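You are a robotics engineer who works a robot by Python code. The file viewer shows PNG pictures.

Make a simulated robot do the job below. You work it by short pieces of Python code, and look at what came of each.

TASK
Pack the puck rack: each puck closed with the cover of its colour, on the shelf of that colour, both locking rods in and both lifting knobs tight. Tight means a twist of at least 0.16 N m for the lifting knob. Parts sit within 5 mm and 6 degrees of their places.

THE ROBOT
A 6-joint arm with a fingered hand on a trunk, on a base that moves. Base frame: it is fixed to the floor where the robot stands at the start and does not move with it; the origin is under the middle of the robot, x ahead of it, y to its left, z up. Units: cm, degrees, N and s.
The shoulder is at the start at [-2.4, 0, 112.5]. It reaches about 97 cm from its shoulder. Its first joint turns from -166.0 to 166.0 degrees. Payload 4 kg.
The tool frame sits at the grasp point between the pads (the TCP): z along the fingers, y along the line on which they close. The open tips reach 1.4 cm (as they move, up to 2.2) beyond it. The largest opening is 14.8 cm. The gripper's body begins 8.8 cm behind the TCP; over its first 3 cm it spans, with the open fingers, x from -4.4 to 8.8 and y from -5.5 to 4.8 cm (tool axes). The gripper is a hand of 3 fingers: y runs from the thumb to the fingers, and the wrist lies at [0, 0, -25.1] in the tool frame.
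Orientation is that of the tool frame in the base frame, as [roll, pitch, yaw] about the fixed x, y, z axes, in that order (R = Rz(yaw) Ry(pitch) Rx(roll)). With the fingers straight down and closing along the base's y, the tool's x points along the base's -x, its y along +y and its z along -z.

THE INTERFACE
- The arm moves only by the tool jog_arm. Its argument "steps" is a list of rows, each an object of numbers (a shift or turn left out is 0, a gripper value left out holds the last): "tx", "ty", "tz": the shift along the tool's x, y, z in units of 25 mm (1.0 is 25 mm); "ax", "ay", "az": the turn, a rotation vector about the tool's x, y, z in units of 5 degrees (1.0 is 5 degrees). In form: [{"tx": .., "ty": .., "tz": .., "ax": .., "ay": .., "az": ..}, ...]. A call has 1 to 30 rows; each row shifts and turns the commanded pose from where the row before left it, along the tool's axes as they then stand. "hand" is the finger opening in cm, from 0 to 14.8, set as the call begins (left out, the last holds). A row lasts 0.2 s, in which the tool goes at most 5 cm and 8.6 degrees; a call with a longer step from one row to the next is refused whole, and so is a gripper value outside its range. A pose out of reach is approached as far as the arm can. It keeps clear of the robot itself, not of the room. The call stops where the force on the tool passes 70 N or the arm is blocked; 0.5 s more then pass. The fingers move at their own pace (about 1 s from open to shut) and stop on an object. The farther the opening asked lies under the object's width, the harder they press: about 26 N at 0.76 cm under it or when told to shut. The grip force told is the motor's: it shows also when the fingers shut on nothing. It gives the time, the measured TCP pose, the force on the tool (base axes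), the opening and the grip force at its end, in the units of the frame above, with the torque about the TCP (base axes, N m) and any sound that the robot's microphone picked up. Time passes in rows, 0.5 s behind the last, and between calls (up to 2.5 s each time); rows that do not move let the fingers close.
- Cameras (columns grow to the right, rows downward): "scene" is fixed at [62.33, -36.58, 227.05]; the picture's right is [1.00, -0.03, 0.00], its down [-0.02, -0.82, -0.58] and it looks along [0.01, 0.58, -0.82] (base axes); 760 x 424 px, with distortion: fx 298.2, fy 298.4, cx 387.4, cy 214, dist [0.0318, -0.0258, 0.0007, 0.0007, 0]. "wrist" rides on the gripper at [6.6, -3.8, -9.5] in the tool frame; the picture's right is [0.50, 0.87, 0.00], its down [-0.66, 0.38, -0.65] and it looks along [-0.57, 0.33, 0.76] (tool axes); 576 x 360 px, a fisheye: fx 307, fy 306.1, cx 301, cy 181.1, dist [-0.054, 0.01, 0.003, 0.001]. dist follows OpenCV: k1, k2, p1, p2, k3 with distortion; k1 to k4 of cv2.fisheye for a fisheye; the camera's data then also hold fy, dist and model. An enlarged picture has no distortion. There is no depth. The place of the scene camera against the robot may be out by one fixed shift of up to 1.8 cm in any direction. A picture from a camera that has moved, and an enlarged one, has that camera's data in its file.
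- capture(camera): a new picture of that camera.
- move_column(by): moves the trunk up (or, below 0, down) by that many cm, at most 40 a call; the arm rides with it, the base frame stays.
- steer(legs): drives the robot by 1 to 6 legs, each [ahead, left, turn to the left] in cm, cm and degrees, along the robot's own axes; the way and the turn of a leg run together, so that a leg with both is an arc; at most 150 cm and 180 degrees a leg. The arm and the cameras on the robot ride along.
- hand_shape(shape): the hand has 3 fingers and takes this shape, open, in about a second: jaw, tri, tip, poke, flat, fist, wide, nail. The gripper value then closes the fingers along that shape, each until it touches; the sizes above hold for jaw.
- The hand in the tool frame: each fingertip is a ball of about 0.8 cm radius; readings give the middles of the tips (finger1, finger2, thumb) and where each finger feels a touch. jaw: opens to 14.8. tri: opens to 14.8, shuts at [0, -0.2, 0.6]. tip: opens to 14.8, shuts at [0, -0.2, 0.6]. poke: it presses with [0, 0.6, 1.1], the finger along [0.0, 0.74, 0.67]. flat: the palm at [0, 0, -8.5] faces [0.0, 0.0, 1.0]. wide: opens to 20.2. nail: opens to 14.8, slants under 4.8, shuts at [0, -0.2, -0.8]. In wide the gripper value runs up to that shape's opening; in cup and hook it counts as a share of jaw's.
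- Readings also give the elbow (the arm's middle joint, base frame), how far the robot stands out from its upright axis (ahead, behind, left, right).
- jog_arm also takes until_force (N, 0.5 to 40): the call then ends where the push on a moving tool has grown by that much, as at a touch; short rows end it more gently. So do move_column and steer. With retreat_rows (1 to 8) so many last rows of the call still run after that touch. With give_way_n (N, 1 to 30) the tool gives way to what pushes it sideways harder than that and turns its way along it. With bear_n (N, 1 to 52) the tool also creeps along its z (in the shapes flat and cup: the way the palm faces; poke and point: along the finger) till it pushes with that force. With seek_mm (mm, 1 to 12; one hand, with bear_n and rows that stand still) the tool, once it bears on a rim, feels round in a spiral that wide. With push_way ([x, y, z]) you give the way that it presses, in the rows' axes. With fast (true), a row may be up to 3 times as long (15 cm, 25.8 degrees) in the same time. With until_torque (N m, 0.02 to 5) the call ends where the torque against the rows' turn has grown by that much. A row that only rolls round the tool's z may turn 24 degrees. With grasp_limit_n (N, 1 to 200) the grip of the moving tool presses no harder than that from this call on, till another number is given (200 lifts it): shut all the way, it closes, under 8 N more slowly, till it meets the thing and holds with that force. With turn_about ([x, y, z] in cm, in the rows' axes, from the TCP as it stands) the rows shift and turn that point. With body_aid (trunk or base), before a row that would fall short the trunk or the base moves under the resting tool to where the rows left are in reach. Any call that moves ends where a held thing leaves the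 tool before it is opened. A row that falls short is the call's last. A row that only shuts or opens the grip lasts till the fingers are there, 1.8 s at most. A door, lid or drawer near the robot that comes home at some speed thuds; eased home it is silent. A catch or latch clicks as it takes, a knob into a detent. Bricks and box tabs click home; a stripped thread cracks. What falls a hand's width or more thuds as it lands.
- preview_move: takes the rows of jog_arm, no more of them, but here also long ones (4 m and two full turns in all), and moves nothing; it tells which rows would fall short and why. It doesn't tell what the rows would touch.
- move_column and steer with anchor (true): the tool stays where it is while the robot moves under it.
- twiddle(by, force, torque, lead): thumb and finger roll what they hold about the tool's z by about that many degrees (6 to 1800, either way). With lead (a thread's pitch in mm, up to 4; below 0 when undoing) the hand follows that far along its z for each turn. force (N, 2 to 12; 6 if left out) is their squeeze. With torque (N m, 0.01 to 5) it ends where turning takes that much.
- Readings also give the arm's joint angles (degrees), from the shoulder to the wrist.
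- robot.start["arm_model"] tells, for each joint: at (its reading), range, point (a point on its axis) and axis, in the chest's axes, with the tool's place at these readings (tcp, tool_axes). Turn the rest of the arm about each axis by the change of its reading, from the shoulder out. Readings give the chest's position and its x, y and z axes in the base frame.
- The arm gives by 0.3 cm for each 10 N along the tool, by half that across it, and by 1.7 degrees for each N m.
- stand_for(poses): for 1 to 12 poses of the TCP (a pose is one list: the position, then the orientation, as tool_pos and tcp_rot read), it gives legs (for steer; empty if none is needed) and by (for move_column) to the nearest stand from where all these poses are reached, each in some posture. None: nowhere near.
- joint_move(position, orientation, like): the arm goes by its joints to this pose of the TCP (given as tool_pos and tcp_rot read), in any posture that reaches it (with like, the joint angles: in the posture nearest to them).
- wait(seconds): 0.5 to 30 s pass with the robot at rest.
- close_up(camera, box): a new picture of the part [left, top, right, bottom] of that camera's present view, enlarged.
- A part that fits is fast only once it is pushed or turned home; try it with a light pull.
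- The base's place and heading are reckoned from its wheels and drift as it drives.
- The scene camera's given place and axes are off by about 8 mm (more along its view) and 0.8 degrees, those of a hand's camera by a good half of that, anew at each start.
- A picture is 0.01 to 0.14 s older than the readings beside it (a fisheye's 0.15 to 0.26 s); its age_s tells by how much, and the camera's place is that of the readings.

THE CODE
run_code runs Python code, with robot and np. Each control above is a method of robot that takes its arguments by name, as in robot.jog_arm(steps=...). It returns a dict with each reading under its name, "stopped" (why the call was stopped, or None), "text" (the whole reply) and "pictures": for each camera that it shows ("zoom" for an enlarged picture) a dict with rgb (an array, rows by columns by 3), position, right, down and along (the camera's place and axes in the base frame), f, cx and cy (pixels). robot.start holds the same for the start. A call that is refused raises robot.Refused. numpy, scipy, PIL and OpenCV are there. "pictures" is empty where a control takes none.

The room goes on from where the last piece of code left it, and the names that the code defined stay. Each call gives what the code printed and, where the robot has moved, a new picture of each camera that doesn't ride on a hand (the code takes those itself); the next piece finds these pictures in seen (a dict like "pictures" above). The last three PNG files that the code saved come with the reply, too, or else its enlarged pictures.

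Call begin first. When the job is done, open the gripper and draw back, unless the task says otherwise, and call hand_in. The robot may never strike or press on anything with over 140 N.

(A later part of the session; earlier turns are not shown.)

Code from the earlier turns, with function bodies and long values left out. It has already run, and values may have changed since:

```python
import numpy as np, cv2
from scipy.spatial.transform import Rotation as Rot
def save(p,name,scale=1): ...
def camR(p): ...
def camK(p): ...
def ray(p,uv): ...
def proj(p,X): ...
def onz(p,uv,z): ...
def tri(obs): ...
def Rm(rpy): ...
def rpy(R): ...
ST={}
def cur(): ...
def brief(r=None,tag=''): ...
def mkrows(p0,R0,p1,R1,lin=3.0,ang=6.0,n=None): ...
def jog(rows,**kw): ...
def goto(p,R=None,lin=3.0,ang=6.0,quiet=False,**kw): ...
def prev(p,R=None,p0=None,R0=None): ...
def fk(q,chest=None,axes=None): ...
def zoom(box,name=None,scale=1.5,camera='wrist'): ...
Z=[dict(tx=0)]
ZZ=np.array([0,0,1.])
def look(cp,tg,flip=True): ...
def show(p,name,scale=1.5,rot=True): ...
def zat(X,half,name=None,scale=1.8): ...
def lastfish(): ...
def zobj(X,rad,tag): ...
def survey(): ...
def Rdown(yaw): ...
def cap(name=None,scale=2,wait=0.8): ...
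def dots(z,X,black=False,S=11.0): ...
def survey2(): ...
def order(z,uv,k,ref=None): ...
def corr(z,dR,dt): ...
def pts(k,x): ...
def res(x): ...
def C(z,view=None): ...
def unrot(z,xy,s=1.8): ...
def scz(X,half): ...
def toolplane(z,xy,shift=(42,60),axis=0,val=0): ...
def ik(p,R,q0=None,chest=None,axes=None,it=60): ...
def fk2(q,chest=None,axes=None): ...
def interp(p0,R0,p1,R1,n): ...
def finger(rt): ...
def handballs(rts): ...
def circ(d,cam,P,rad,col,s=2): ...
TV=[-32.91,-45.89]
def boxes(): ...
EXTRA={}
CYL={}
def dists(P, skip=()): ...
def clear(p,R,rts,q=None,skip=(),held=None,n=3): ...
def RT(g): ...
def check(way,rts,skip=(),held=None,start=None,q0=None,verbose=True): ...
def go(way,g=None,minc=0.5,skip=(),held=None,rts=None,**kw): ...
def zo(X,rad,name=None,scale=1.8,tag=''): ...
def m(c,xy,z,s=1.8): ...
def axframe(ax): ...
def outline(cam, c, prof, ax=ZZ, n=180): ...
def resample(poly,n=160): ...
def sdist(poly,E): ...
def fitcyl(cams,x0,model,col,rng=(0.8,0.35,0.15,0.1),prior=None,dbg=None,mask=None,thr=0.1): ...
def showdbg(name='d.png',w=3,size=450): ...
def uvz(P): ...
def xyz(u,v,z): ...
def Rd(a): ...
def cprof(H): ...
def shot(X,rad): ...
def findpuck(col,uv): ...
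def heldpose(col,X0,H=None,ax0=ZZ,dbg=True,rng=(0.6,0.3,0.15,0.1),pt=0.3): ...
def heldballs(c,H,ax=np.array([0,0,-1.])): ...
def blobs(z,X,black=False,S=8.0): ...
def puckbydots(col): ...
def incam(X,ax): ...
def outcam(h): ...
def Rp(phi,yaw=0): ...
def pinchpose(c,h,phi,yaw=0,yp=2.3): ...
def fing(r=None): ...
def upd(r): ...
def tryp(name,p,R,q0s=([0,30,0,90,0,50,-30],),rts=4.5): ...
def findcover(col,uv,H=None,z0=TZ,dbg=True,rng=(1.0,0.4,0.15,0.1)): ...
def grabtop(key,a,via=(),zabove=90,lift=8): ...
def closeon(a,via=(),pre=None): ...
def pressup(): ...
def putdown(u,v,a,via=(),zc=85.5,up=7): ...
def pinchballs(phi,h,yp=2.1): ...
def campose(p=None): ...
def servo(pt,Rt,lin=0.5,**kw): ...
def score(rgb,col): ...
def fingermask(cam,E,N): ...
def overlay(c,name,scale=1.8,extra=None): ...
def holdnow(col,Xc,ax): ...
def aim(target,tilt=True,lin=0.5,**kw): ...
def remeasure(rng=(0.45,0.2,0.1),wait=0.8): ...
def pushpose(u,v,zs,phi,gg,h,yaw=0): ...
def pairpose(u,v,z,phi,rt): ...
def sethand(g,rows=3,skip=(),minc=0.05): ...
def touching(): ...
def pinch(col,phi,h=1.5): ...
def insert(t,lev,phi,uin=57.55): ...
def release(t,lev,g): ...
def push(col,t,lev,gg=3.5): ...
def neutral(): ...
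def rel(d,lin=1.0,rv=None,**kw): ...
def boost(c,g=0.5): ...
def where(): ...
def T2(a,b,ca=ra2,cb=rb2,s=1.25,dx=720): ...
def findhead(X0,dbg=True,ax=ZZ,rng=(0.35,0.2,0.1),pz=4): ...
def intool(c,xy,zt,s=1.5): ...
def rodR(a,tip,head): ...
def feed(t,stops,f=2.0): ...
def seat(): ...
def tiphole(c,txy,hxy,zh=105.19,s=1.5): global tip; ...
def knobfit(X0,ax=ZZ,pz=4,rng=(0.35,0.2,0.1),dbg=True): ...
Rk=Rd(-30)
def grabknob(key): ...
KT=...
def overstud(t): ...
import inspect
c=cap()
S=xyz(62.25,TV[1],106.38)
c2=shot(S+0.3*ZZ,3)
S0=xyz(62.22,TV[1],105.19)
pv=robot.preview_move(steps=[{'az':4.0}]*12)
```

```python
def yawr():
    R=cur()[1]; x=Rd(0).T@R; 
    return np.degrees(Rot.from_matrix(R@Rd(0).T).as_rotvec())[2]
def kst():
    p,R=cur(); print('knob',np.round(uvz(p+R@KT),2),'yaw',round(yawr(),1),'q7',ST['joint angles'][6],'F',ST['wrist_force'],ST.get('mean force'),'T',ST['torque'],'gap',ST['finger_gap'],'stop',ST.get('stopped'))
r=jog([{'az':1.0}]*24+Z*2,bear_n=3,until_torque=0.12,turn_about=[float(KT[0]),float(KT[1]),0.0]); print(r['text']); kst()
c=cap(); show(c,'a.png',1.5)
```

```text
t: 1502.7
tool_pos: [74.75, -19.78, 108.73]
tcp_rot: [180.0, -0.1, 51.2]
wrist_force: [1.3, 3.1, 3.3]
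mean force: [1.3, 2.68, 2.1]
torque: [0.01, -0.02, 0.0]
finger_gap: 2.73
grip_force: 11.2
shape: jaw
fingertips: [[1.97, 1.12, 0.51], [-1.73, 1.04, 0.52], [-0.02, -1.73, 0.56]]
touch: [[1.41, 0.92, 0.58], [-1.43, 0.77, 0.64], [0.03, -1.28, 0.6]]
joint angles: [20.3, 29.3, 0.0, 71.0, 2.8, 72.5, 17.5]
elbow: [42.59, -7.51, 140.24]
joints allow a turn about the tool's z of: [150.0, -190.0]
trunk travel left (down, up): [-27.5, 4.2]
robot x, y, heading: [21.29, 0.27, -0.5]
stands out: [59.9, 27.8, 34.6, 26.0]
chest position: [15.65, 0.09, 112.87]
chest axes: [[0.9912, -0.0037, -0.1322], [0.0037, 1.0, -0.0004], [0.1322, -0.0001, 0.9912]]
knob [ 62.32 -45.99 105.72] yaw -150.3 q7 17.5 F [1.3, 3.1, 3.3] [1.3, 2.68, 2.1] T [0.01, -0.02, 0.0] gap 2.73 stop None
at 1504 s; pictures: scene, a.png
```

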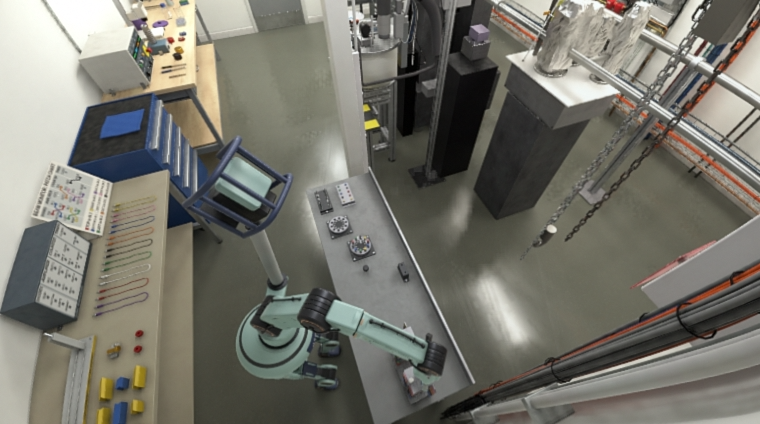

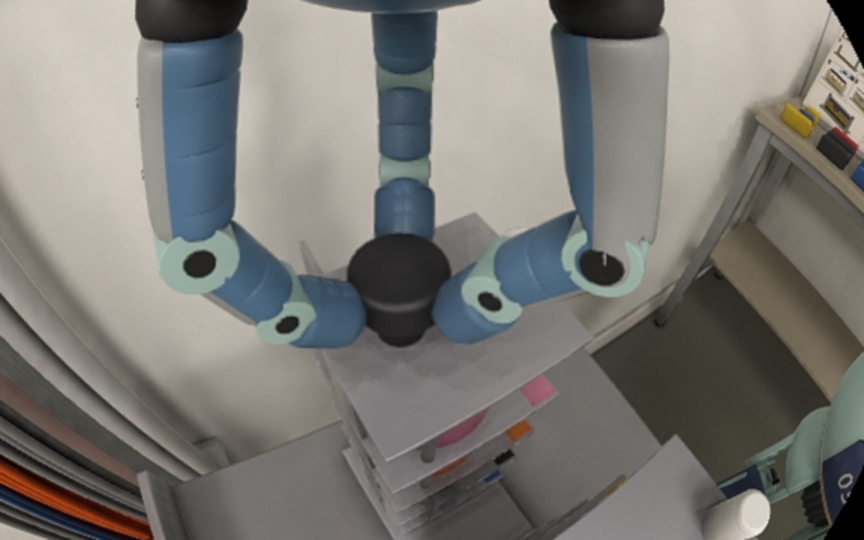

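```python
p,Rc=campose(); x,n=knobfit(p+Rc@KT); print(uvz(x),n,Rc.T@(x-p))
r=jog([{'az':1.0}]*24+Z*2,bear_n=3,until_torque=0.12,turn_about=[0.0,0.15,0.0]); print(r['text']); kst()
c=cap(); show(c,'a.png',1.5)
p,Rc=campose(); x,n=knobfit(p+Rc@KT); print(uvz(x),n,Rc.T@(x-p))
```

```text
[ 62.19 -46.07 105.62] 108 [-0.04  0.22  3.04]
t: 1508.9
tool_pos: [74.94, -19.86, 108.47]
tcp_rot: [-179.9, 0.0, -68.9]
wrist_force: [2.6, -0.2, 2.8]
mean force: [2.54, -0.27, 3.15]
torque: [-0.03, -0.05, 0.03]
finger_gap: 2.67
grip_force: 12.3
shape: jaw
fingertips: [[1.82, 1.04, 0.6], [-1.84, 1.01, 0.53], [-0.03, -1.9, 0.48]]
touch: [[1.4, 0.91, 0.53], [-1.41, 0.82, 0.61], [0.01, -1.42, 0.6]]
joint angles: [20.3, 29.8, 0.0, 70.2, 2.9, 72.9, 137.6]
elbow: [43.1, -7.81, 139.97]
joints allow a turn about the tool's z of: [30.0, -310.0]
trunk travel left (down, up): [-27.5, 4.2]
robot x, y, heading: [21.29, 0.27, -0.5]
stands out: [62.7, 27.8, 34.6, 27.1]
chest position: [15.67, 0.06, 112.87]
chest axes: [[0.9912, -0.0037, -0.1324], [0.0037, 1.0, -0.0001], [0.1324, -0.0004, 0.9912]]
knob [ 62.27 -45.95 105.46] yaw 89.6 q7 137.6 F [2.6, -0.2, 2.8] [2.54, -0.27, 3.15] T [-0.03, -0.05, 0.03] gap 2.67 stop None
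[ 62.23 -45.87 105.59] 72 [-0.02  0.14  3.01]
at 1510 s; pictures: scene, a.png
```

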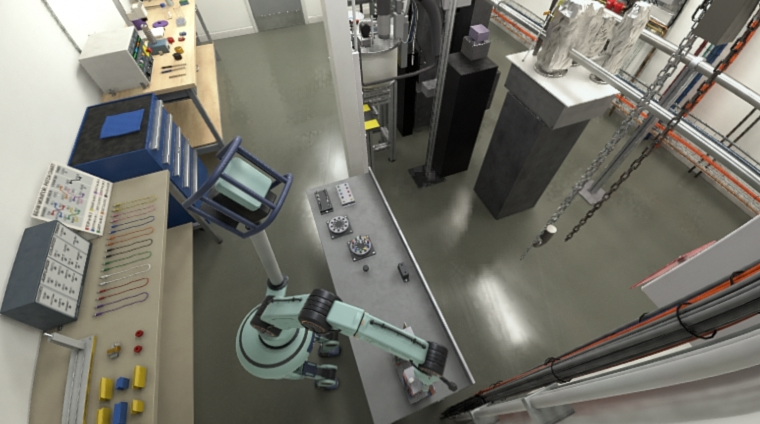

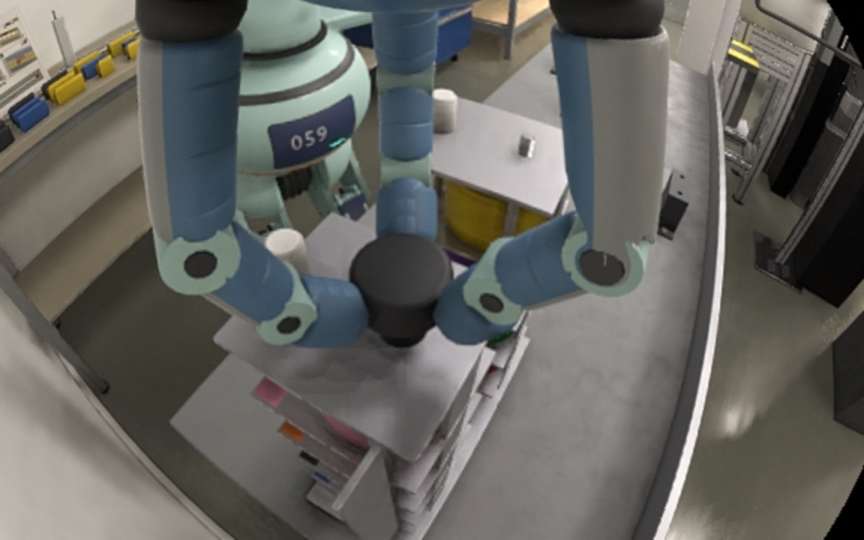

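```python
def backturn(t,yaw=-30,g=4.7):
    jog(Z*5,hand=g); fing(); 
    if touching():
        jog(Z*4,hand=g+0.6); fing()
    assert not touching()
    r=rel([0,0,3.0],lin=0.6,until_force=4); assert not r['stopped'], r['stopped']
    d=(yaw-yawr())%360   # positive yaw change, az negative
    n=int(np.ceil(d/15)); r=jog([{'az':-d/n/5}]*n+Z*2,turn_about=[0,0.15,0]); assert not r['stopped']
    c=cap('a.png'); show(c,'a.png',1.5); kst()
backturn(1)
x,n=knobfit(xyz(62.23,TV[1],105.55)); print(uvz(x),n)
c2=shot(xyz(62.23,TV[1],106.8),3); show(c2,'b.png',1.5)
```

```text
gap 4.82 grip 0.1 [[2.68, 1.57, 0.5], [-2.68, 1.69, 0.53], [0.08, -3.08, 0.6]] None [-0.3, 0.0, 0.3] [0.17, -0.06, 0.39]
knob [ 62.21 -46.   108.49] yaw -29.9 q7 -102.9 F [0.0, 0.3, 0.2] [0.12, 0.0, 0.12] T [0.01, 0.0, -0.01] gap 4.82 stop None
[ 62.39 -45.81 105.63] 129
at 1518 s; pictures: scene, a.png, b.png
```

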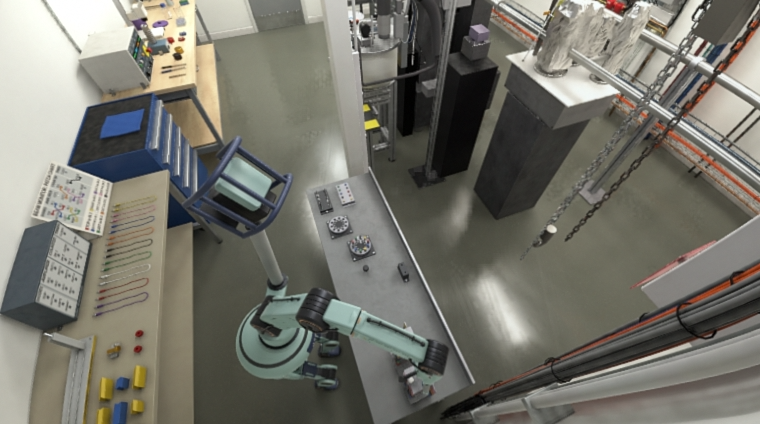

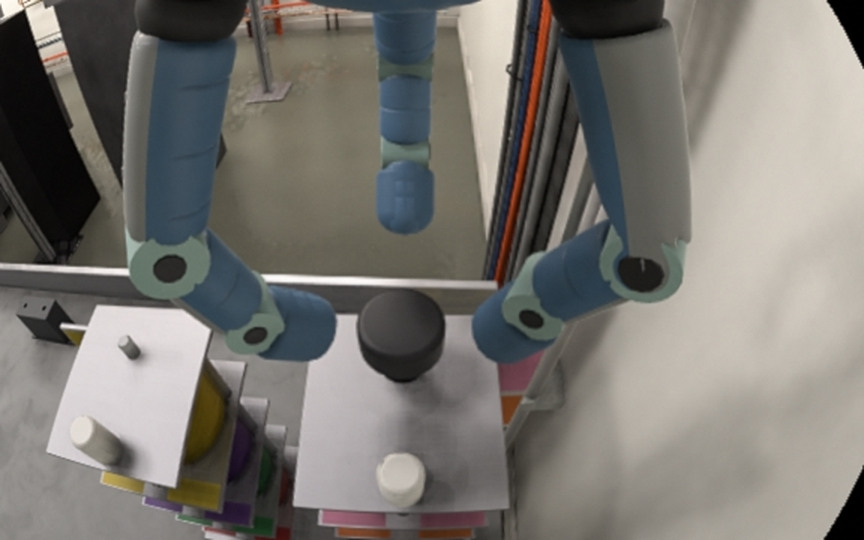

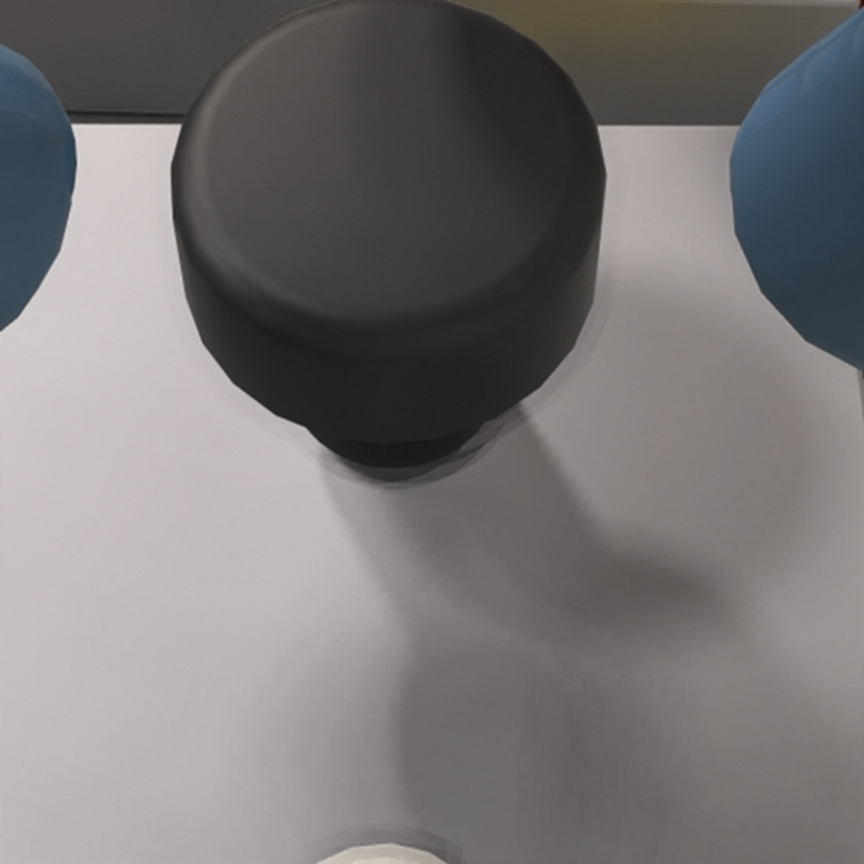

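```python
def regrip(t,zb,uv=None,lim=14):
    u,v=uv if uv is not None else (62.27,TV[t])
    R=Rd(round(yawr())); pt=xyz(u,v,zb)-R@np.array([0,0.15,3.0])
    p,_=campose(); d=pt-p
    if np.linalg.norm(d[:2])>0.08: rel([d[0],d[1],0],lin=0.3)
    r=rel([0,0,d[2]],lin=0.5,until_force=3); assert not r['stopped'], r['stopped']
    jog(Z*6,hand=0,grasp_limit_n=lim); fing(); kst()
    assert 2.4<ST['finger_gap']<3.4 and None not in ST['touch']
regrip(1,105.6)
r=jog([{'az':1.0}]*24+Z*2,bear_n=2,until_torque=0.10,turn_about=[0.0,0.15,0.0]); kst()
c=cap(); show(c,'a.png',1.5)
p,Rc=campose(); x,n=knobfit(p+Rc@KT); print(uvz(x),n,Rc.T@(x-p))
```

```text
gap 2.72 grip 9.9 [[1.77, 1.14, 0.47], [-1.91, 1.08, 0.48], [-0.01, -1.87, 0.6]] [[1.39, 0.8, 0.54], [-1.34, 0.8, 0.65], [0.04, -1.37, 0.58]] [-1.2, -1.8, -0.3] [-0.33, -0.54, 0.13]
knob [ 62.34 -46.02 105.38] yaw -29.9 q7 -102.9 F [-1.2, -1.8, -0.3] [-0.33, -0.54, 0.13] T [-0.05, -0.01, 0.04] gap 2.72 stop None
knob [ 62.25 -45.8  105.41] yaw -150.1 q7 17.3 F [-1.0, 2.4, 2.3] [0.1, 2.65, 1.36] T [0.01, 0.02, 0.06] gap 2.65 stop None
[ 62.29 -45.97 105.45] 105 [-0.08  0.31  2.87]
at 1529 s; pictures: scene, a.png
```

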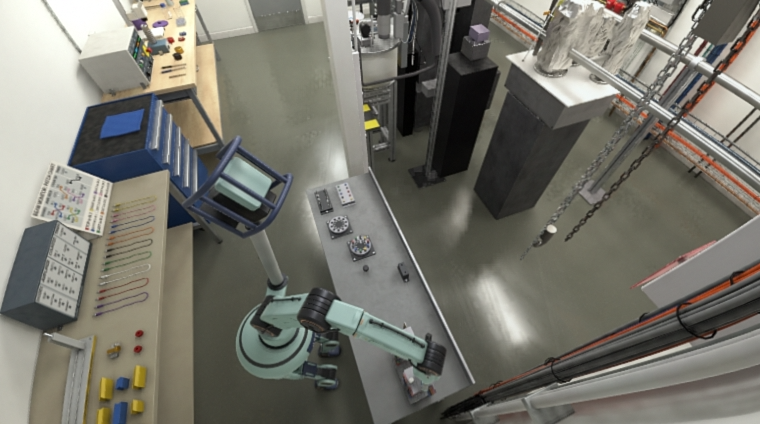

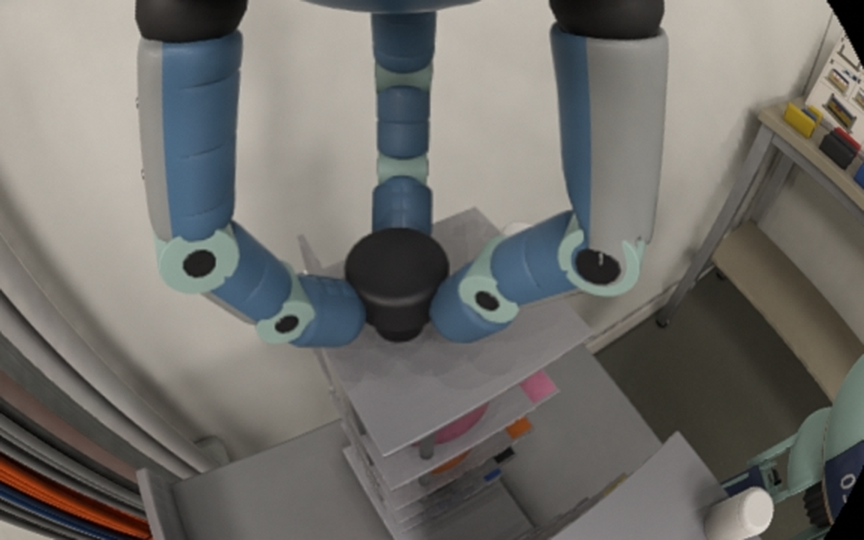

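```python
r=jog([{'az':0.8}]*30,bear_n=2,until_torque=0.08,turn_about=[0.0,0.15,0.0]); kst(); print(r['text'])
c=cap(); show(c,'a.png',1.5); kst()
p,Rc=campose(); x,n=knobfit(p+Rc@KT); print(uvz(x),n,Rc.T@(x-p))
```

```text
knob [ 62.38 -45.99 105.39] yaw 90.1 q7 137.4 F [5.6, -1.1, 1.7] None T [0.0, -0.05, 0.06] gap 2.66 stop None
t: 1535.1
tool_pos: [75.06, -19.84, 108.4]
tcp_rot: [180.0, -0.3, -68.4]
wrist_force: [5.6, -1.1, 1.7]
torque: [0.0, -0.05, 0.06]
finger_gap: 2.66
grip_force: 13.2
shape: jaw
fingertips: [[1.66, 1.17, 0.52], [-1.8, 1.24, 0.48], [0.03, -1.88, 0.55]]
touch: [[1.33, 0.84, 0.62], [-1.44, 1.01, 0.54], [-0.11, -1.29, 0.65]]
joint angles: [20.1, 29.9, 0.0, 70.3, 2.6, 72.4, 137.4]
elbow: [43.06, -7.32, 140.3]
joints allow a turn about the tool's z of: [30.0, -310.0]
trunk travel left (down, up): [-27.5, 4.2]
robot x, y, heading: [21.29, 0.27, -0.5]
stands out: [62.9, 27.8, 34.6, 26.9]
chest position: [15.71, 0.05, 112.87]
chest axes: [[0.9912, -0.0037, -0.1327], [0.0037, 1.0, 0.0], [0.1327, -0.0005, 0.9912]]
knob [ 62.38 -45.99 105.4 ] yaw 90.1 q7 137.4 F [4.5, -0.8, 1.5] [5.37, -0.34, 2.31] T [-0.02, -0.01, 0.05] gap 2.64 stop None
[ 62.09 -45.93 105.47] 76 [-0.08  0.3   2.85]
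at 1536 s; pictures: scene, a.png
```

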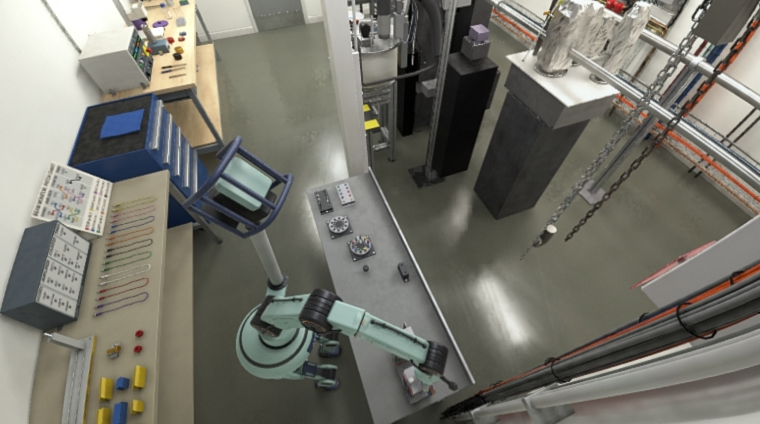

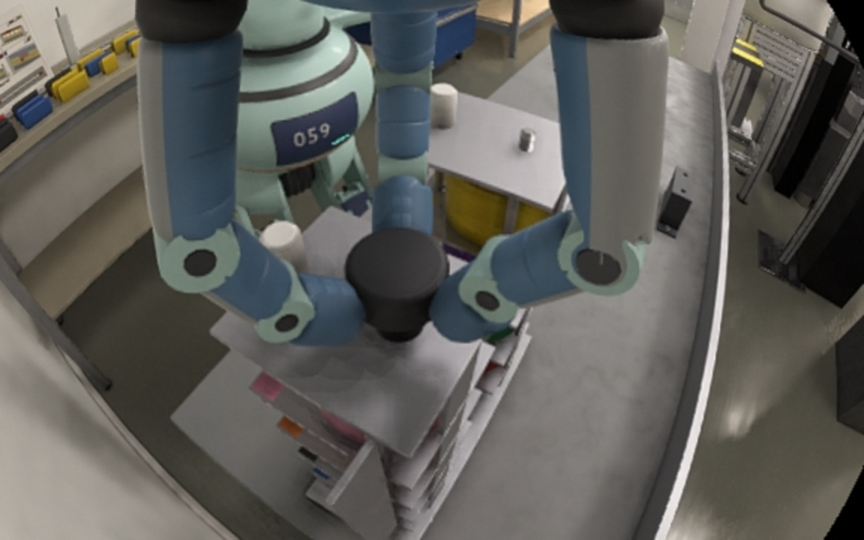

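```python
backturn(1)
x,n=knobfit(xyz(62.25,TV[1],105.45)); print(uvz(x),n)
regrip(1,105.55,uv=(62.22,-45.9))
c=cap(); p,Rc=campose(); x,n=knobfit(p+Rc@KT); K2=Rc.T@(x-p); print(uvz(x),n,K2)
def stroke(deg,K,tq=0.08,step=4.0,bear=2):
    n=int(round(deg/step)); r=jog([{'az':step/5}]*n,bear_n=bear,until_torque=tq,turn_about=[float(K[0]),float(K[1]),0.0]); s=r['stopped']; kst()
    return s
s=stroke(120,K2)
if not s: s=stroke(120,K2)
c=cap(); show(c,'a.png',1.5); kst()
p,Rc=campose(); x,n=knobfit(p+Rc@KT); print(uvz(x),n,Rc.T@(x-p))
```

```text
gap 4.83 grip 0.2 [[2.78, 1.58, 0.59], [-2.76, 1.65, 0.61], [0.03, -3.18, 0.63]] None [-0.4, 0.2, 0.3] [0.28, 0.02, 0.15]
knob [ 62.34 -45.83 108.19] yaw -29.9 q7 -102.9 F [-1.0, 0.3, 0.1] [-0.14, 0.2, 0.15] T [-0.02, -0.01, 0.0] gap 4.83 stop None
[ 62.27 -45.77 105.38] 127
gap 2.74 grip 9.8 [[1.95, 1.16, 0.52], [-1.7, 1.02, 0.64], [0.02, -1.89, 0.49]] [[1.41, 0.82, 0.55], [-1.22, 0.84, 0.63], [0.08, -1.27, 0.5]] [0.9, 1.6, 0.8] [0.34, 0.38, 0.21]
knob [ 62.38 -46.05 105.58] yaw -29.9 q7 -103.0 F [0.9, 1.6, 0.8] [0.34, 0.38, 0.21] T [0.03, -0.01, 0.0] gap 2.74 stop None
[ 62.31 -45.99 105.49] 90 [0.1  0.18 3.05]
knob [ 62.09 -46.04 105.46] yaw -149.9 q7 17.1 F [0.8, -1.7, 2.9] None T [0.0, -0.05, 0.03] gap 2.75 stop None
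knob [ 62.37 -45.75 105.53] yaw 90.2 q7 137.3 F [1.0, 2.8, 2.8] None T [0.03, 0.01, 0.05] gap 2.64 stop None
knob [ 62.36 -45.75 105.52] yaw 90.0 q7 137.4 F [0.1, 2.6, 2.8] [0.12, 3.13, 2.35] T [0.03, 0.01, 0.0] gap 2.68 stop None
[ 62.24 -45.86 105.28] 73 [0.12 0.17 3.06]
at 1564 s; pictures: scene, a.png
```

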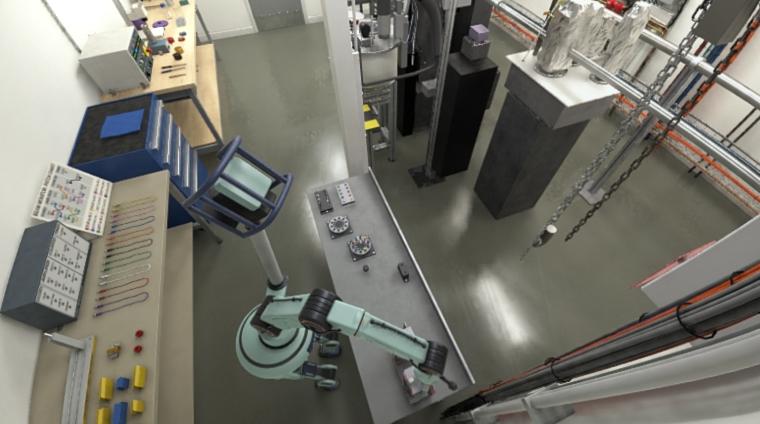

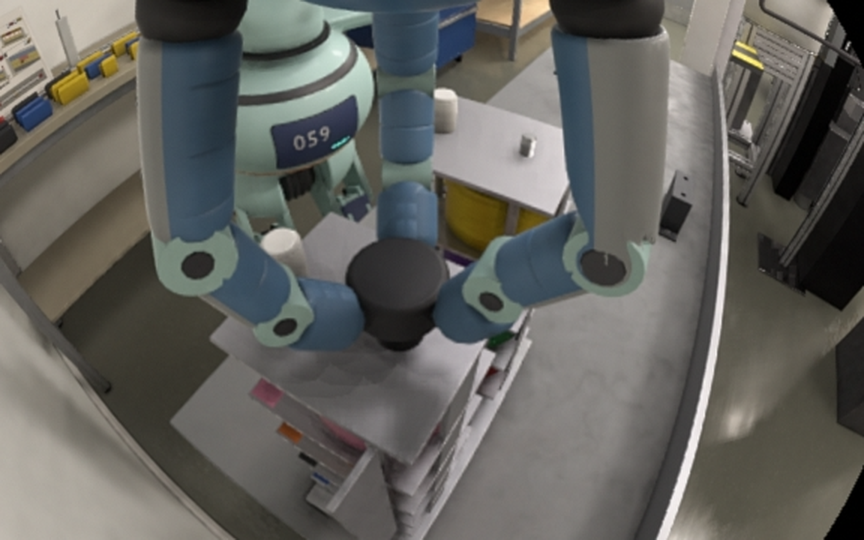

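```python
r=rel([0,0,0.5],lin=0.08,until_force=6,rest=0); kst(); r=jog(Z*3); kst()
```

```text
knob [ 62.35 -45.76 105.54] yaw 90.1 q7 137.3 F [-1.2, 2.8, 0.2] None T [-0.05, -0.01, -0.01] gap 2.74 stop stopped in row 7: the force on the tool changed by as much as was asked; the commanded pose now lies on the row's line, as far along as the tool got
knob [ 62.34 -45.75 105.54] yaw 90.1 q7 137.3 F [0.0, 3.3, 0.4] [-0.51, 2.97, -0.04] T [0.01, -0.02, 0.0] gap 2.77 stop None
at 1567 s; pictures: scene
```

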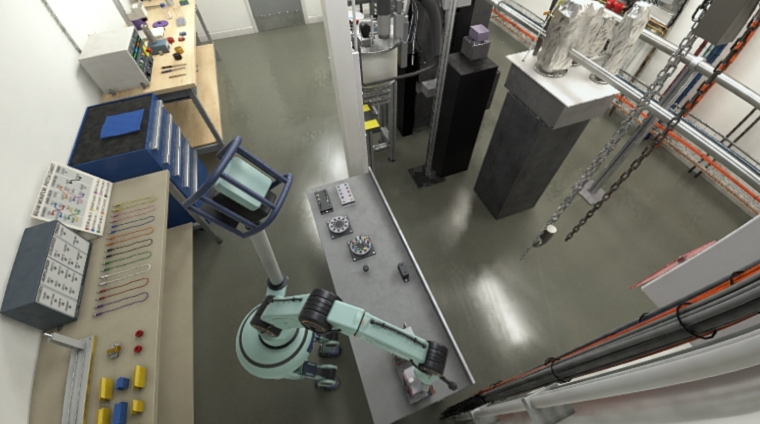

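```python
def cycle(t,uv,tq=0.08):
    backturn(t)
    x,n=knobfit(xyz(uv[0],uv[1],105.35)); print('free',uvz(x),n)
    regrip(t,105.4,uv=uv)
    c=cap(); p,Rc=campose(); x,n=knobfit(p+Rc@KT); K2=Rc.T@(x-p); print('held',uvz(x),n,K2)
    if n<50: K2=np.array([0,0.18,3])
    K2=(K2+np.array([0,0.18,3.0]))/2
    s=stroke(120,K2,tq)
    if not s: s=stroke(120,K2,tq)
    c=cap(); show(c,'a.png',1.5); kst()
    return s,K2
s,K2=cycle(1,(62.22,-45.88))
```

```text
gap 4.73 grip 0.0 [[2.69, 1.59, 0.61], [-2.88, 1.61, 0.65], [-0.02, -3.18, 0.63]] None [0.6, 1.1, -0.8] [-0.13, 0.74, -0.09]
knob [ 62.47 -45.76 108.59] yaw -29.7 q7 -103.0 F [0.6, 0.5, 1.1] [-0.5, 0.12, -0.38] T [0.01, -0.03, 0.01] gap 4.73 stop None
free [ 62.35 -45.89 105.29] 134
gap 2.74 grip 10.2 [[1.94, 0.95, 0.53], [-1.93, 1.04, 0.53], [0.05, -1.8, 0.51]] [[1.33, 0.9, 0.63], [-1.37, 0.88, 0.61], [0.0, -1.31, 0.54]] [-0.3, 0.0, 0.6] [0.06, -0.25, 0.17]
knob [ 62.26 -45.96 105.28] yaw -29.7 q7 -103.3 F [-0.3, 0.0, 0.6] [0.06, -0.25, 0.17] T [0.04, -0.01, 0.03] gap 2.74 stop None
held [ 62.4  -46.01 105.32] 88 [-0.09  0.25  3.01]
knob [ 62.36 -45.69 105.26] yaw -149.9 q7 17.3 F [-3.2, 0.4, 2.6] None T [-0.02, 0.02, 0.02] gap 2.71 stop None
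knob [ 62.51 -46.08 105.21] yaw 90.1 q7 137.3 F [3.2, 0.3, 1.1] None T [0.03, -0.04, 0.03] gap 2.66 stop None
knob [ 62.5  -46.08 105.2 ] yaw 90.0 q7 137.4 F [3.5, 0.8, 1.5] [2.84, -0.02, 0.74] T [0.0, -0.03, 0.01] gap 2.66 stop None
at 1594 s; pictures: scene, a.png
```

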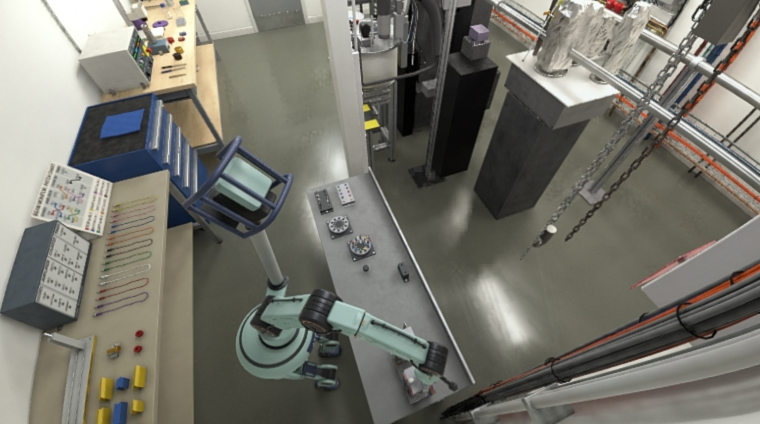

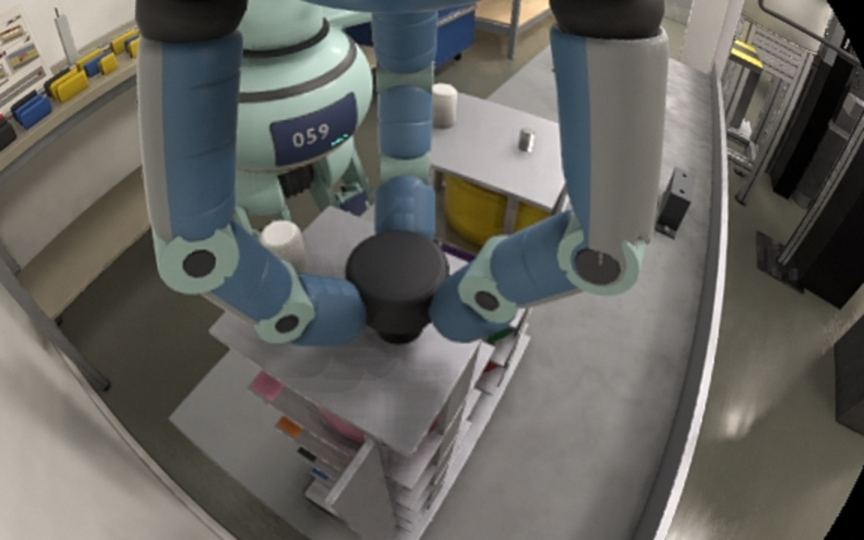

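```python
s,K2=cycle(1,(62.2,-45.88)); print(s)
```

```text
gap 4.93 grip 0.1 [[2.68, 1.62, 0.53], [-2.67, 1.6, 0.62], [0.09, -3.19, 0.59]] None [0.3, 0.3, -0.3] [1.0, -0.03, 0.45]
knob [ 62.5  -45.94 108.15] yaw -30.0 q7 -102.9 F [0.3, -0.1, 0.2] [0.09, 0.16, -0.19] T [-0.02, -0.02, -0.01] gap 4.93 stop None
free [ 62.38 -45.96 105.18] 138
gap 2.57 grip 12.4 [[1.73, 1.07, 0.57], [-1.85, 1.1, 0.45], [0.08, -1.83, 0.59]] [[1.29, 0.76, 0.67], [-1.42, 0.76, 0.56], [0.03, -1.31, 0.57]] [-1.1, -1.9, 1.1] [-0.08, -0.6, 0.22]
knob [ 62.26 -45.78 105.45] yaw -30.0 q7 -103.0 F [-1.1, -1.9, 1.1] [-0.08, -0.6, 0.22] T [0.01, -0.02, -0.01] gap 2.57 stop None
held [ 62.32 -45.81 105.34] 87 [-0.1   0.23  3.13]
knob [ 62.27 -45.74 105.3 ] yaw -149.9 q7 17.3 F [-0.5, 0.0, 2.9] None T [0.01, -0.07, 0.04] gap 2.47 stop None
knob [ 62.49 -45.95 105.31] yaw 89.8 q7 137.7 F [3.0, -0.8, 0.4] None T [0.0, -0.04, -0.01] gap 2.51 stop None
knob [ 62.49 -45.94 105.31] yaw 89.8 q7 137.7 F [2.5, -1.9, 1.0] [3.14, -0.66, 0.62] T [-0.03, -0.01, 0.01] gap 2.51 stop None
None
at 1621 s; pictures: scene, a.png
```

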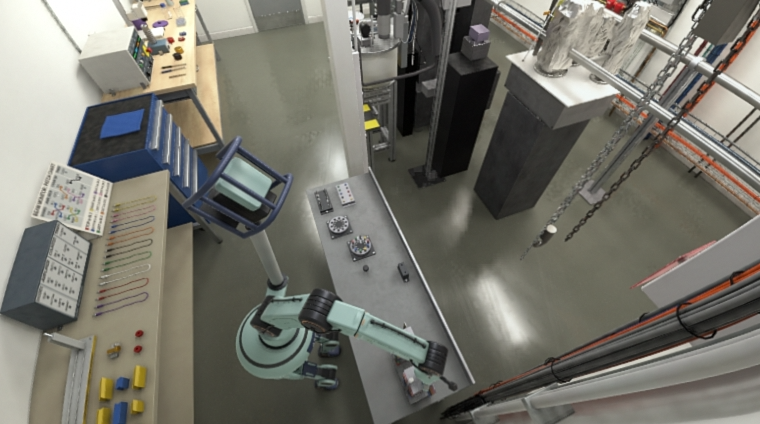

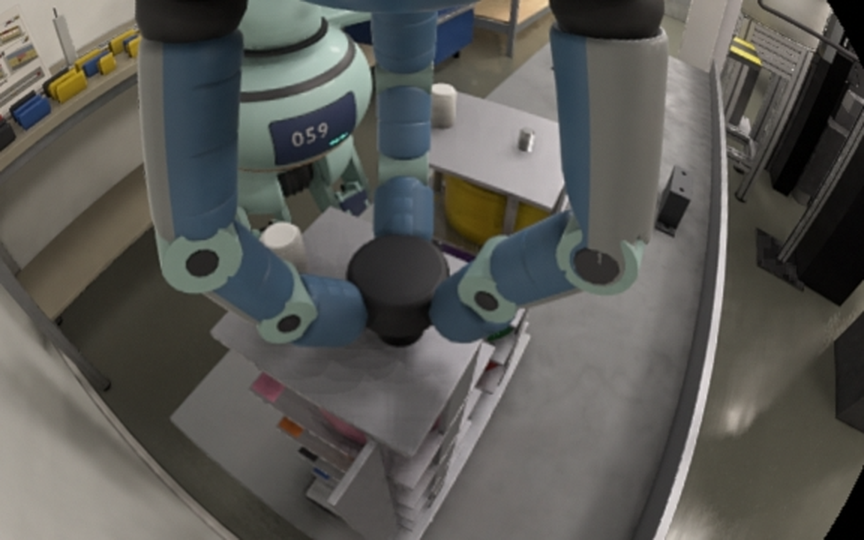

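```python
def cycle(t,uv,tq=0.08,zb=105.3):
    backturn(t)
    x,n=knobfit(xyz(uv[0],uv[1],zb)); print('free',uvz(x),n)
    c2=shot(xyz(uv[0],uv[1],106.3),3); show(c2,'b.png',1.5)
    regrip(t,zb,uv=uv)
    c=cap(); p,Rc=campose(); x,n=knobfit(p+Rc@KT); K2=Rc.T@(x-p); print('held',uvz(x),n,K2)
    if n<50: K2=np.array([0,0.18,3])
    K2=(K2+2*np.array([0,0.15,3.0]))/3
    s=stroke(120,K2,tq)
    if not s: s=stroke(120,K2,tq)
    c=cap(); show(c,'a.png',1.5); kst()
    return s,K2
s,K2=cycle(1,(62.2,-45.88),zb=105.2); print(s)
```

```text
gap 4.84 grip 0.1 [[2.69, 1.56, 0.58], [-2.64, 1.63, 0.66], [0.01, -3.23, 0.6]] None [0.5, 0.2, -0.1] [0.88, -0.2, 0.39]
knob [ 62.23 -45.89 108.19] yaw -30.0 q7 -102.9 F [0.5, -1.0, 0.4] [-0.36, 0.13, -0.24] T [-0.02, 0.0, -0.02] gap 4.83 stop None
free [ 62.34 -45.97 105.15] 137
gap 2.74 grip 10.3 [[1.64, 1.03, 0.64], [-1.88, 1.07, 0.62], [0.04, -2.03, 0.46]] [[1.19, 0.66, 0.55], [-1.34, 0.88, 0.63], [-0.12, -1.61, 0.58]] [0.4, 0.1, 0.3] [-0.17, 0.13, 0.01]
knob [ 62.37 -45.74 105.17] yaw -30.1 q7 -102.9 F [0.4, 0.1, 0.3] [-0.17, 0.13, 0.01] T [0.0, 0.0, 0.02] gap 2.74 stop None
held [ 62.35 -45.83 105.26] 87 [-0.16  0.05  3.01]
knob [ 62.47 -45.83 105.17] yaw -149.7 q7 17.2 F [3.6, 0.2, 2.6] None T [0.0, -0.01, 0.03] gap 2.79 stop None
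knob [ 62.24 -46.   105.09] yaw 90.2 q7 137.1 F [1.4, -3.6, 2.1] None T [-0.04, 0.03, 0.03] gap 2.89 stop None
knob [ 62.26 -45.99 105.11] yaw 90.2 q7 137.2 F [0.7, -4.2, 3.1] [0.85, -4.39, 2.75] T [0.03, -0.03, 0.03] gap 2.75 stop None
None
at 1648 s; pictures: scene, b.png, a.png
```

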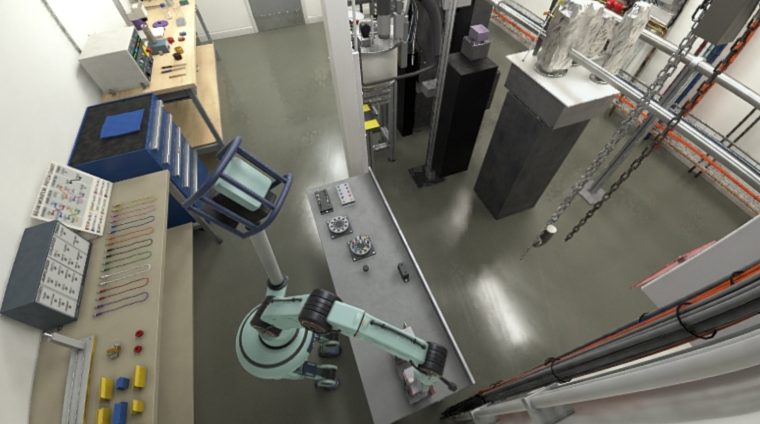

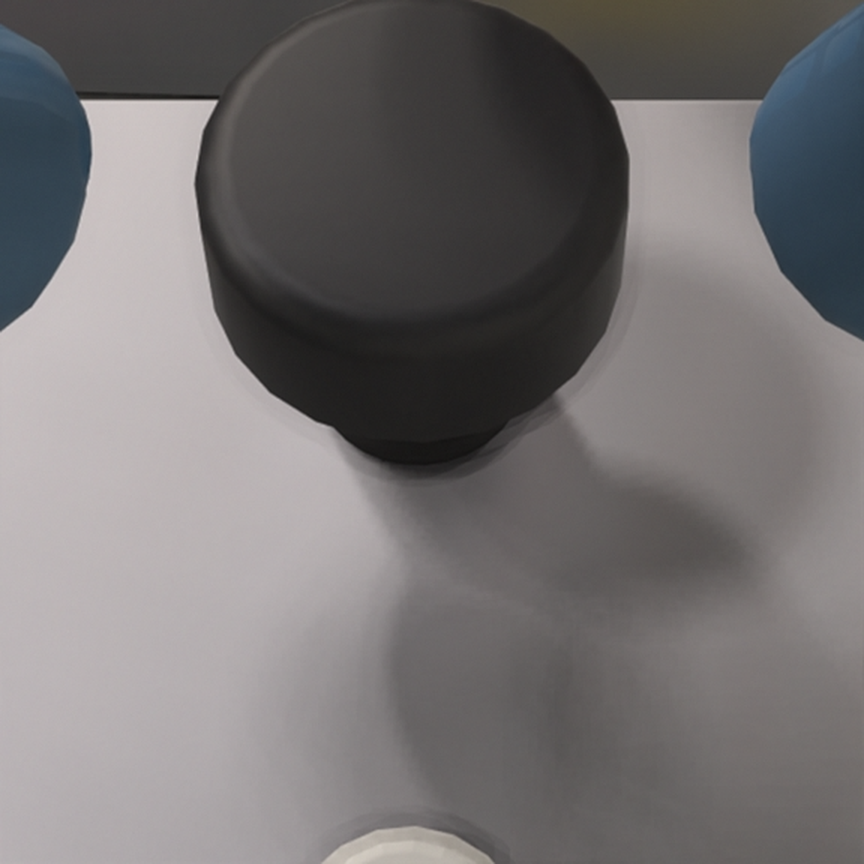

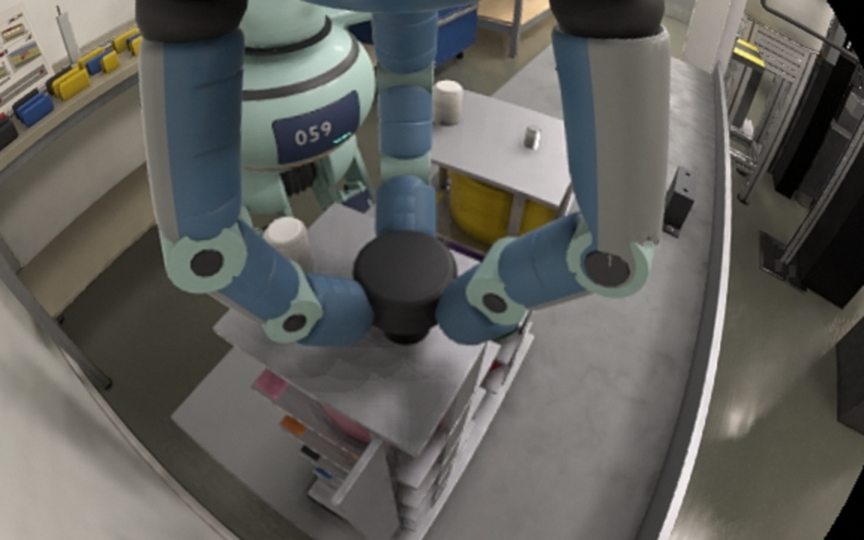

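```python
backturn(1)
x,n=knobfit(xyz(62.25,-45.9,105.15)); print('free',uvz(x),n)
PB,RB=cur()
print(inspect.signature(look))
tgt=xyz(62.25,-45.89,105.6)
for cam in [(46,-40,109),(46,-40,111),(45,-36,110),(44,-36,113),(48,-28,110)]:
    try:
        p,R=look(xyz(*cam),tgt); print(cam,uvz(p)); check([(xyz(62.25,-45.9,116),Rk),(p+6*ZZ,R),(p,R)],RT(4.8))
    except Exception as e: print(cam,'ERR',e)
```

```text
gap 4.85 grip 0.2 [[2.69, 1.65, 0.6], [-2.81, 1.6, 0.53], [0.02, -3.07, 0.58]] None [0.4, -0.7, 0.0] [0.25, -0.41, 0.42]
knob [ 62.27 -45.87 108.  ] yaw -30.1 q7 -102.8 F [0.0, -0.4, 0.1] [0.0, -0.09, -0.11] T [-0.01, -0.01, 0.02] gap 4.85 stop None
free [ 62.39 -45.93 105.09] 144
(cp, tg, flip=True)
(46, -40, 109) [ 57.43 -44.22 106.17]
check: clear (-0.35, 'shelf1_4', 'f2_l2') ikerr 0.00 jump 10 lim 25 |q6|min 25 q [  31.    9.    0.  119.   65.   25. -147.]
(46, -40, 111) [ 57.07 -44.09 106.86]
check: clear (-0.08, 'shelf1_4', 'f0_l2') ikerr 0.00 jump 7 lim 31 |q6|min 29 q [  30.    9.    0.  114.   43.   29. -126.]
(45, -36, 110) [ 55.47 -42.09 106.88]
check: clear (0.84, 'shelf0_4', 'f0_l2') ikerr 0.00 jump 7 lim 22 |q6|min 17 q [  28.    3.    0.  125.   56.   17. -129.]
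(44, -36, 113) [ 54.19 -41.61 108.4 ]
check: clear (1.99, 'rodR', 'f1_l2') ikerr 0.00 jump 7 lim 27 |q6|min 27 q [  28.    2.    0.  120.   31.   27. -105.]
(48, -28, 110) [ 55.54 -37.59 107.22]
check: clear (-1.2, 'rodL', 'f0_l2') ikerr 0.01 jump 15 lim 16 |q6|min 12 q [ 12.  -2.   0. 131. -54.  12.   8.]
at 1657 s; pictures: scene, a.png
```

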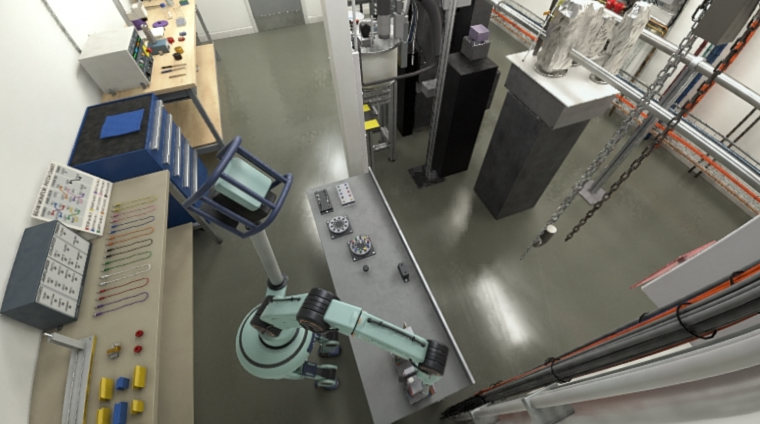

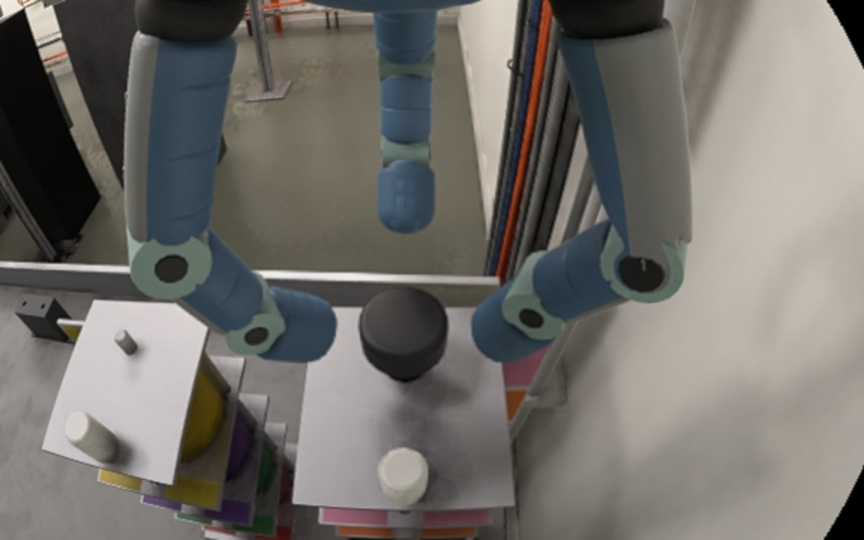

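```python
def cyc2(t,uv,tq=0.08,zb=105.3):
    regrip(t,zb,uv=uv)
    c=cap(); p,Rc=campose(); x,n=knobfit(p+Rc@KT); K2=Rc.T@(x-p); print('held',uvz(x),n,K2)
    if n<50: K2=np.array([0,0.18,3])
    K2=(K2+2*np.array([0,0.15,3.0]))/3
    s=stroke(120,K2,tq)
    if not s: s=stroke(120,K2,tq)
    c=cap(); show(c,'a.png',1.5); kst()
    return s,K2
s,K2=cyc2(1,(62.2,-45.88),zb=105.15); print(s)
```

```text
gap 2.75 grip 9.5 [[1.8, 1.04, 0.43], [-1.86, 1.13, 0.49], [0.02, -1.9, 0.47]] [[1.34, 0.73, 0.61], [-1.39, 0.93, 0.61], [0.03, -1.41, 0.66]] [-0.7, 0.4, 0.2] [-0.12, 0.19, 0.33]
knob [ 62.23 -45.94 105.15] yaw -30.1 q7 -102.9 F [-0.7, 0.4, 0.2] [-0.12, 0.19, 0.33] T [0.01, -0.03, -0.01] gap 2.75 stop None
held [ 62.34 -45.99 105.  ] 93 [-0.15  0.19  3.  ]
knob [ 62.25 -45.95 105.11] yaw -43.2 q7 -89.8 F [0.7, -0.1, 0.3] None T [0.05, 0.0, 0.05] gap 2.8 stop stopped in row 5: the torque grew by the amount asked; the commanded pose is now the measured one
knob [ 62.25 -45.95 105.11] yaw -43.1 q7 -89.8 F [-0.7, 0.1, 0.0] [-0.21, 0.11, 0.04] T [0.03, 0.05, 0.09] gap 2.8 stop None
stopped in row 5: the torque grew by the amount asked; the commanded pose is now the measured one
at 1663 s; pictures: scene, a.png
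```

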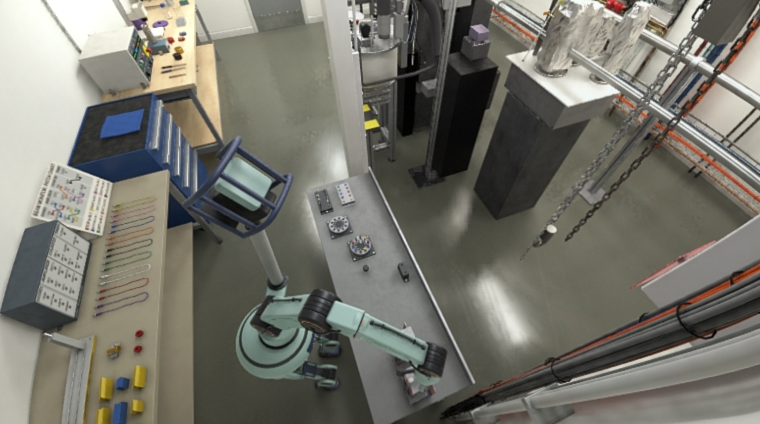

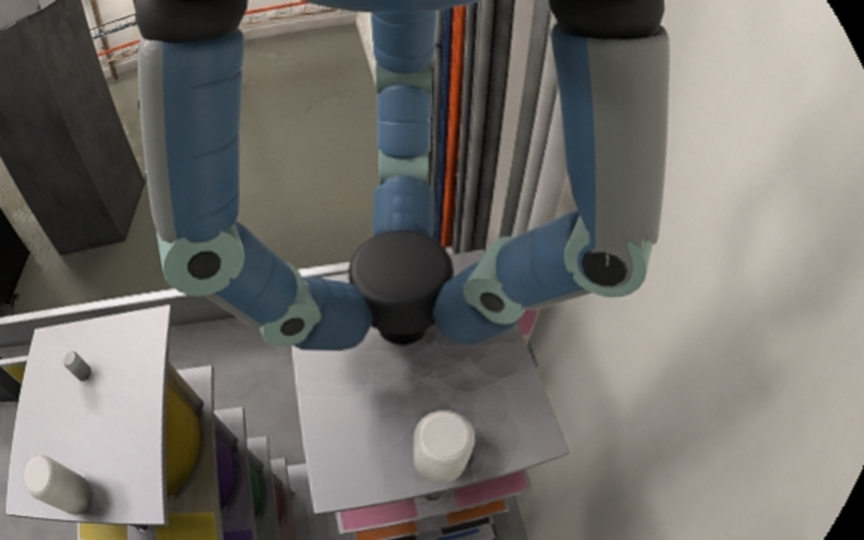

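```python
def tq(n=4):
    v=[]
    for i in range(n):
        r=jog(Z); v.append(ST['torque'])
    return np.mean(v,0)
jog(Z*3,hand=0,grasp_limit_n=24); fing(); print(tq())
for i in range(5):
    r=jog([{'az':0.2}]*2,turn_about=[float(K2[0]),float(K2[1]),0.0]); T=tq(3); print(round(yawr(),1),np.round(T,3),ST['wrist_force'],ST['fingertips'])
    if T[2]>0.22: break
```

```text
gap 2.85 grip 24.9 [[1.78, 0.97, 0.5], [-1.83, 1.05, 0.49], [0.01, -1.76, 0.39]] [[1.3, 0.71, 0.65], [-1.37, 0.99, 0.46], [-0.11, -1.29, 0.49]] [-1.5, 0.3, 0.3] [-1.16, 0.27, 0.14]
[0.04 0.02 0.14]
-45.0 [0.04 0.02 0.16] [-3.3, 0.9, 1.1] [[1.76, 0.96, 0.47], [-1.83, 1.05, 0.49], [0.01, -1.76, 0.39]]
-47.0 [0.06 0.05 0.21] [-4.0, 0.4, -0.6] [[1.76, 0.96, 0.47], [-1.87, 1.07, 0.48], [0.01, -1.76, 0.39]]
-48.7 [ 0.02 -0.    0.21] [-3.1, 0.2, -1.0] [[1.76, 0.96, 0.47], [-1.87, 1.07, 0.48], [0.01, -1.76, 0.39]]
-50.7 [0.07 0.   0.23] [-0.9, 1.2, 0.4] [[1.76, 0.96, 0.47], [-1.87, 1.07, 0.48], [0.01, -1.76, 0.39]]
at 1672 s; pictures: scene
```

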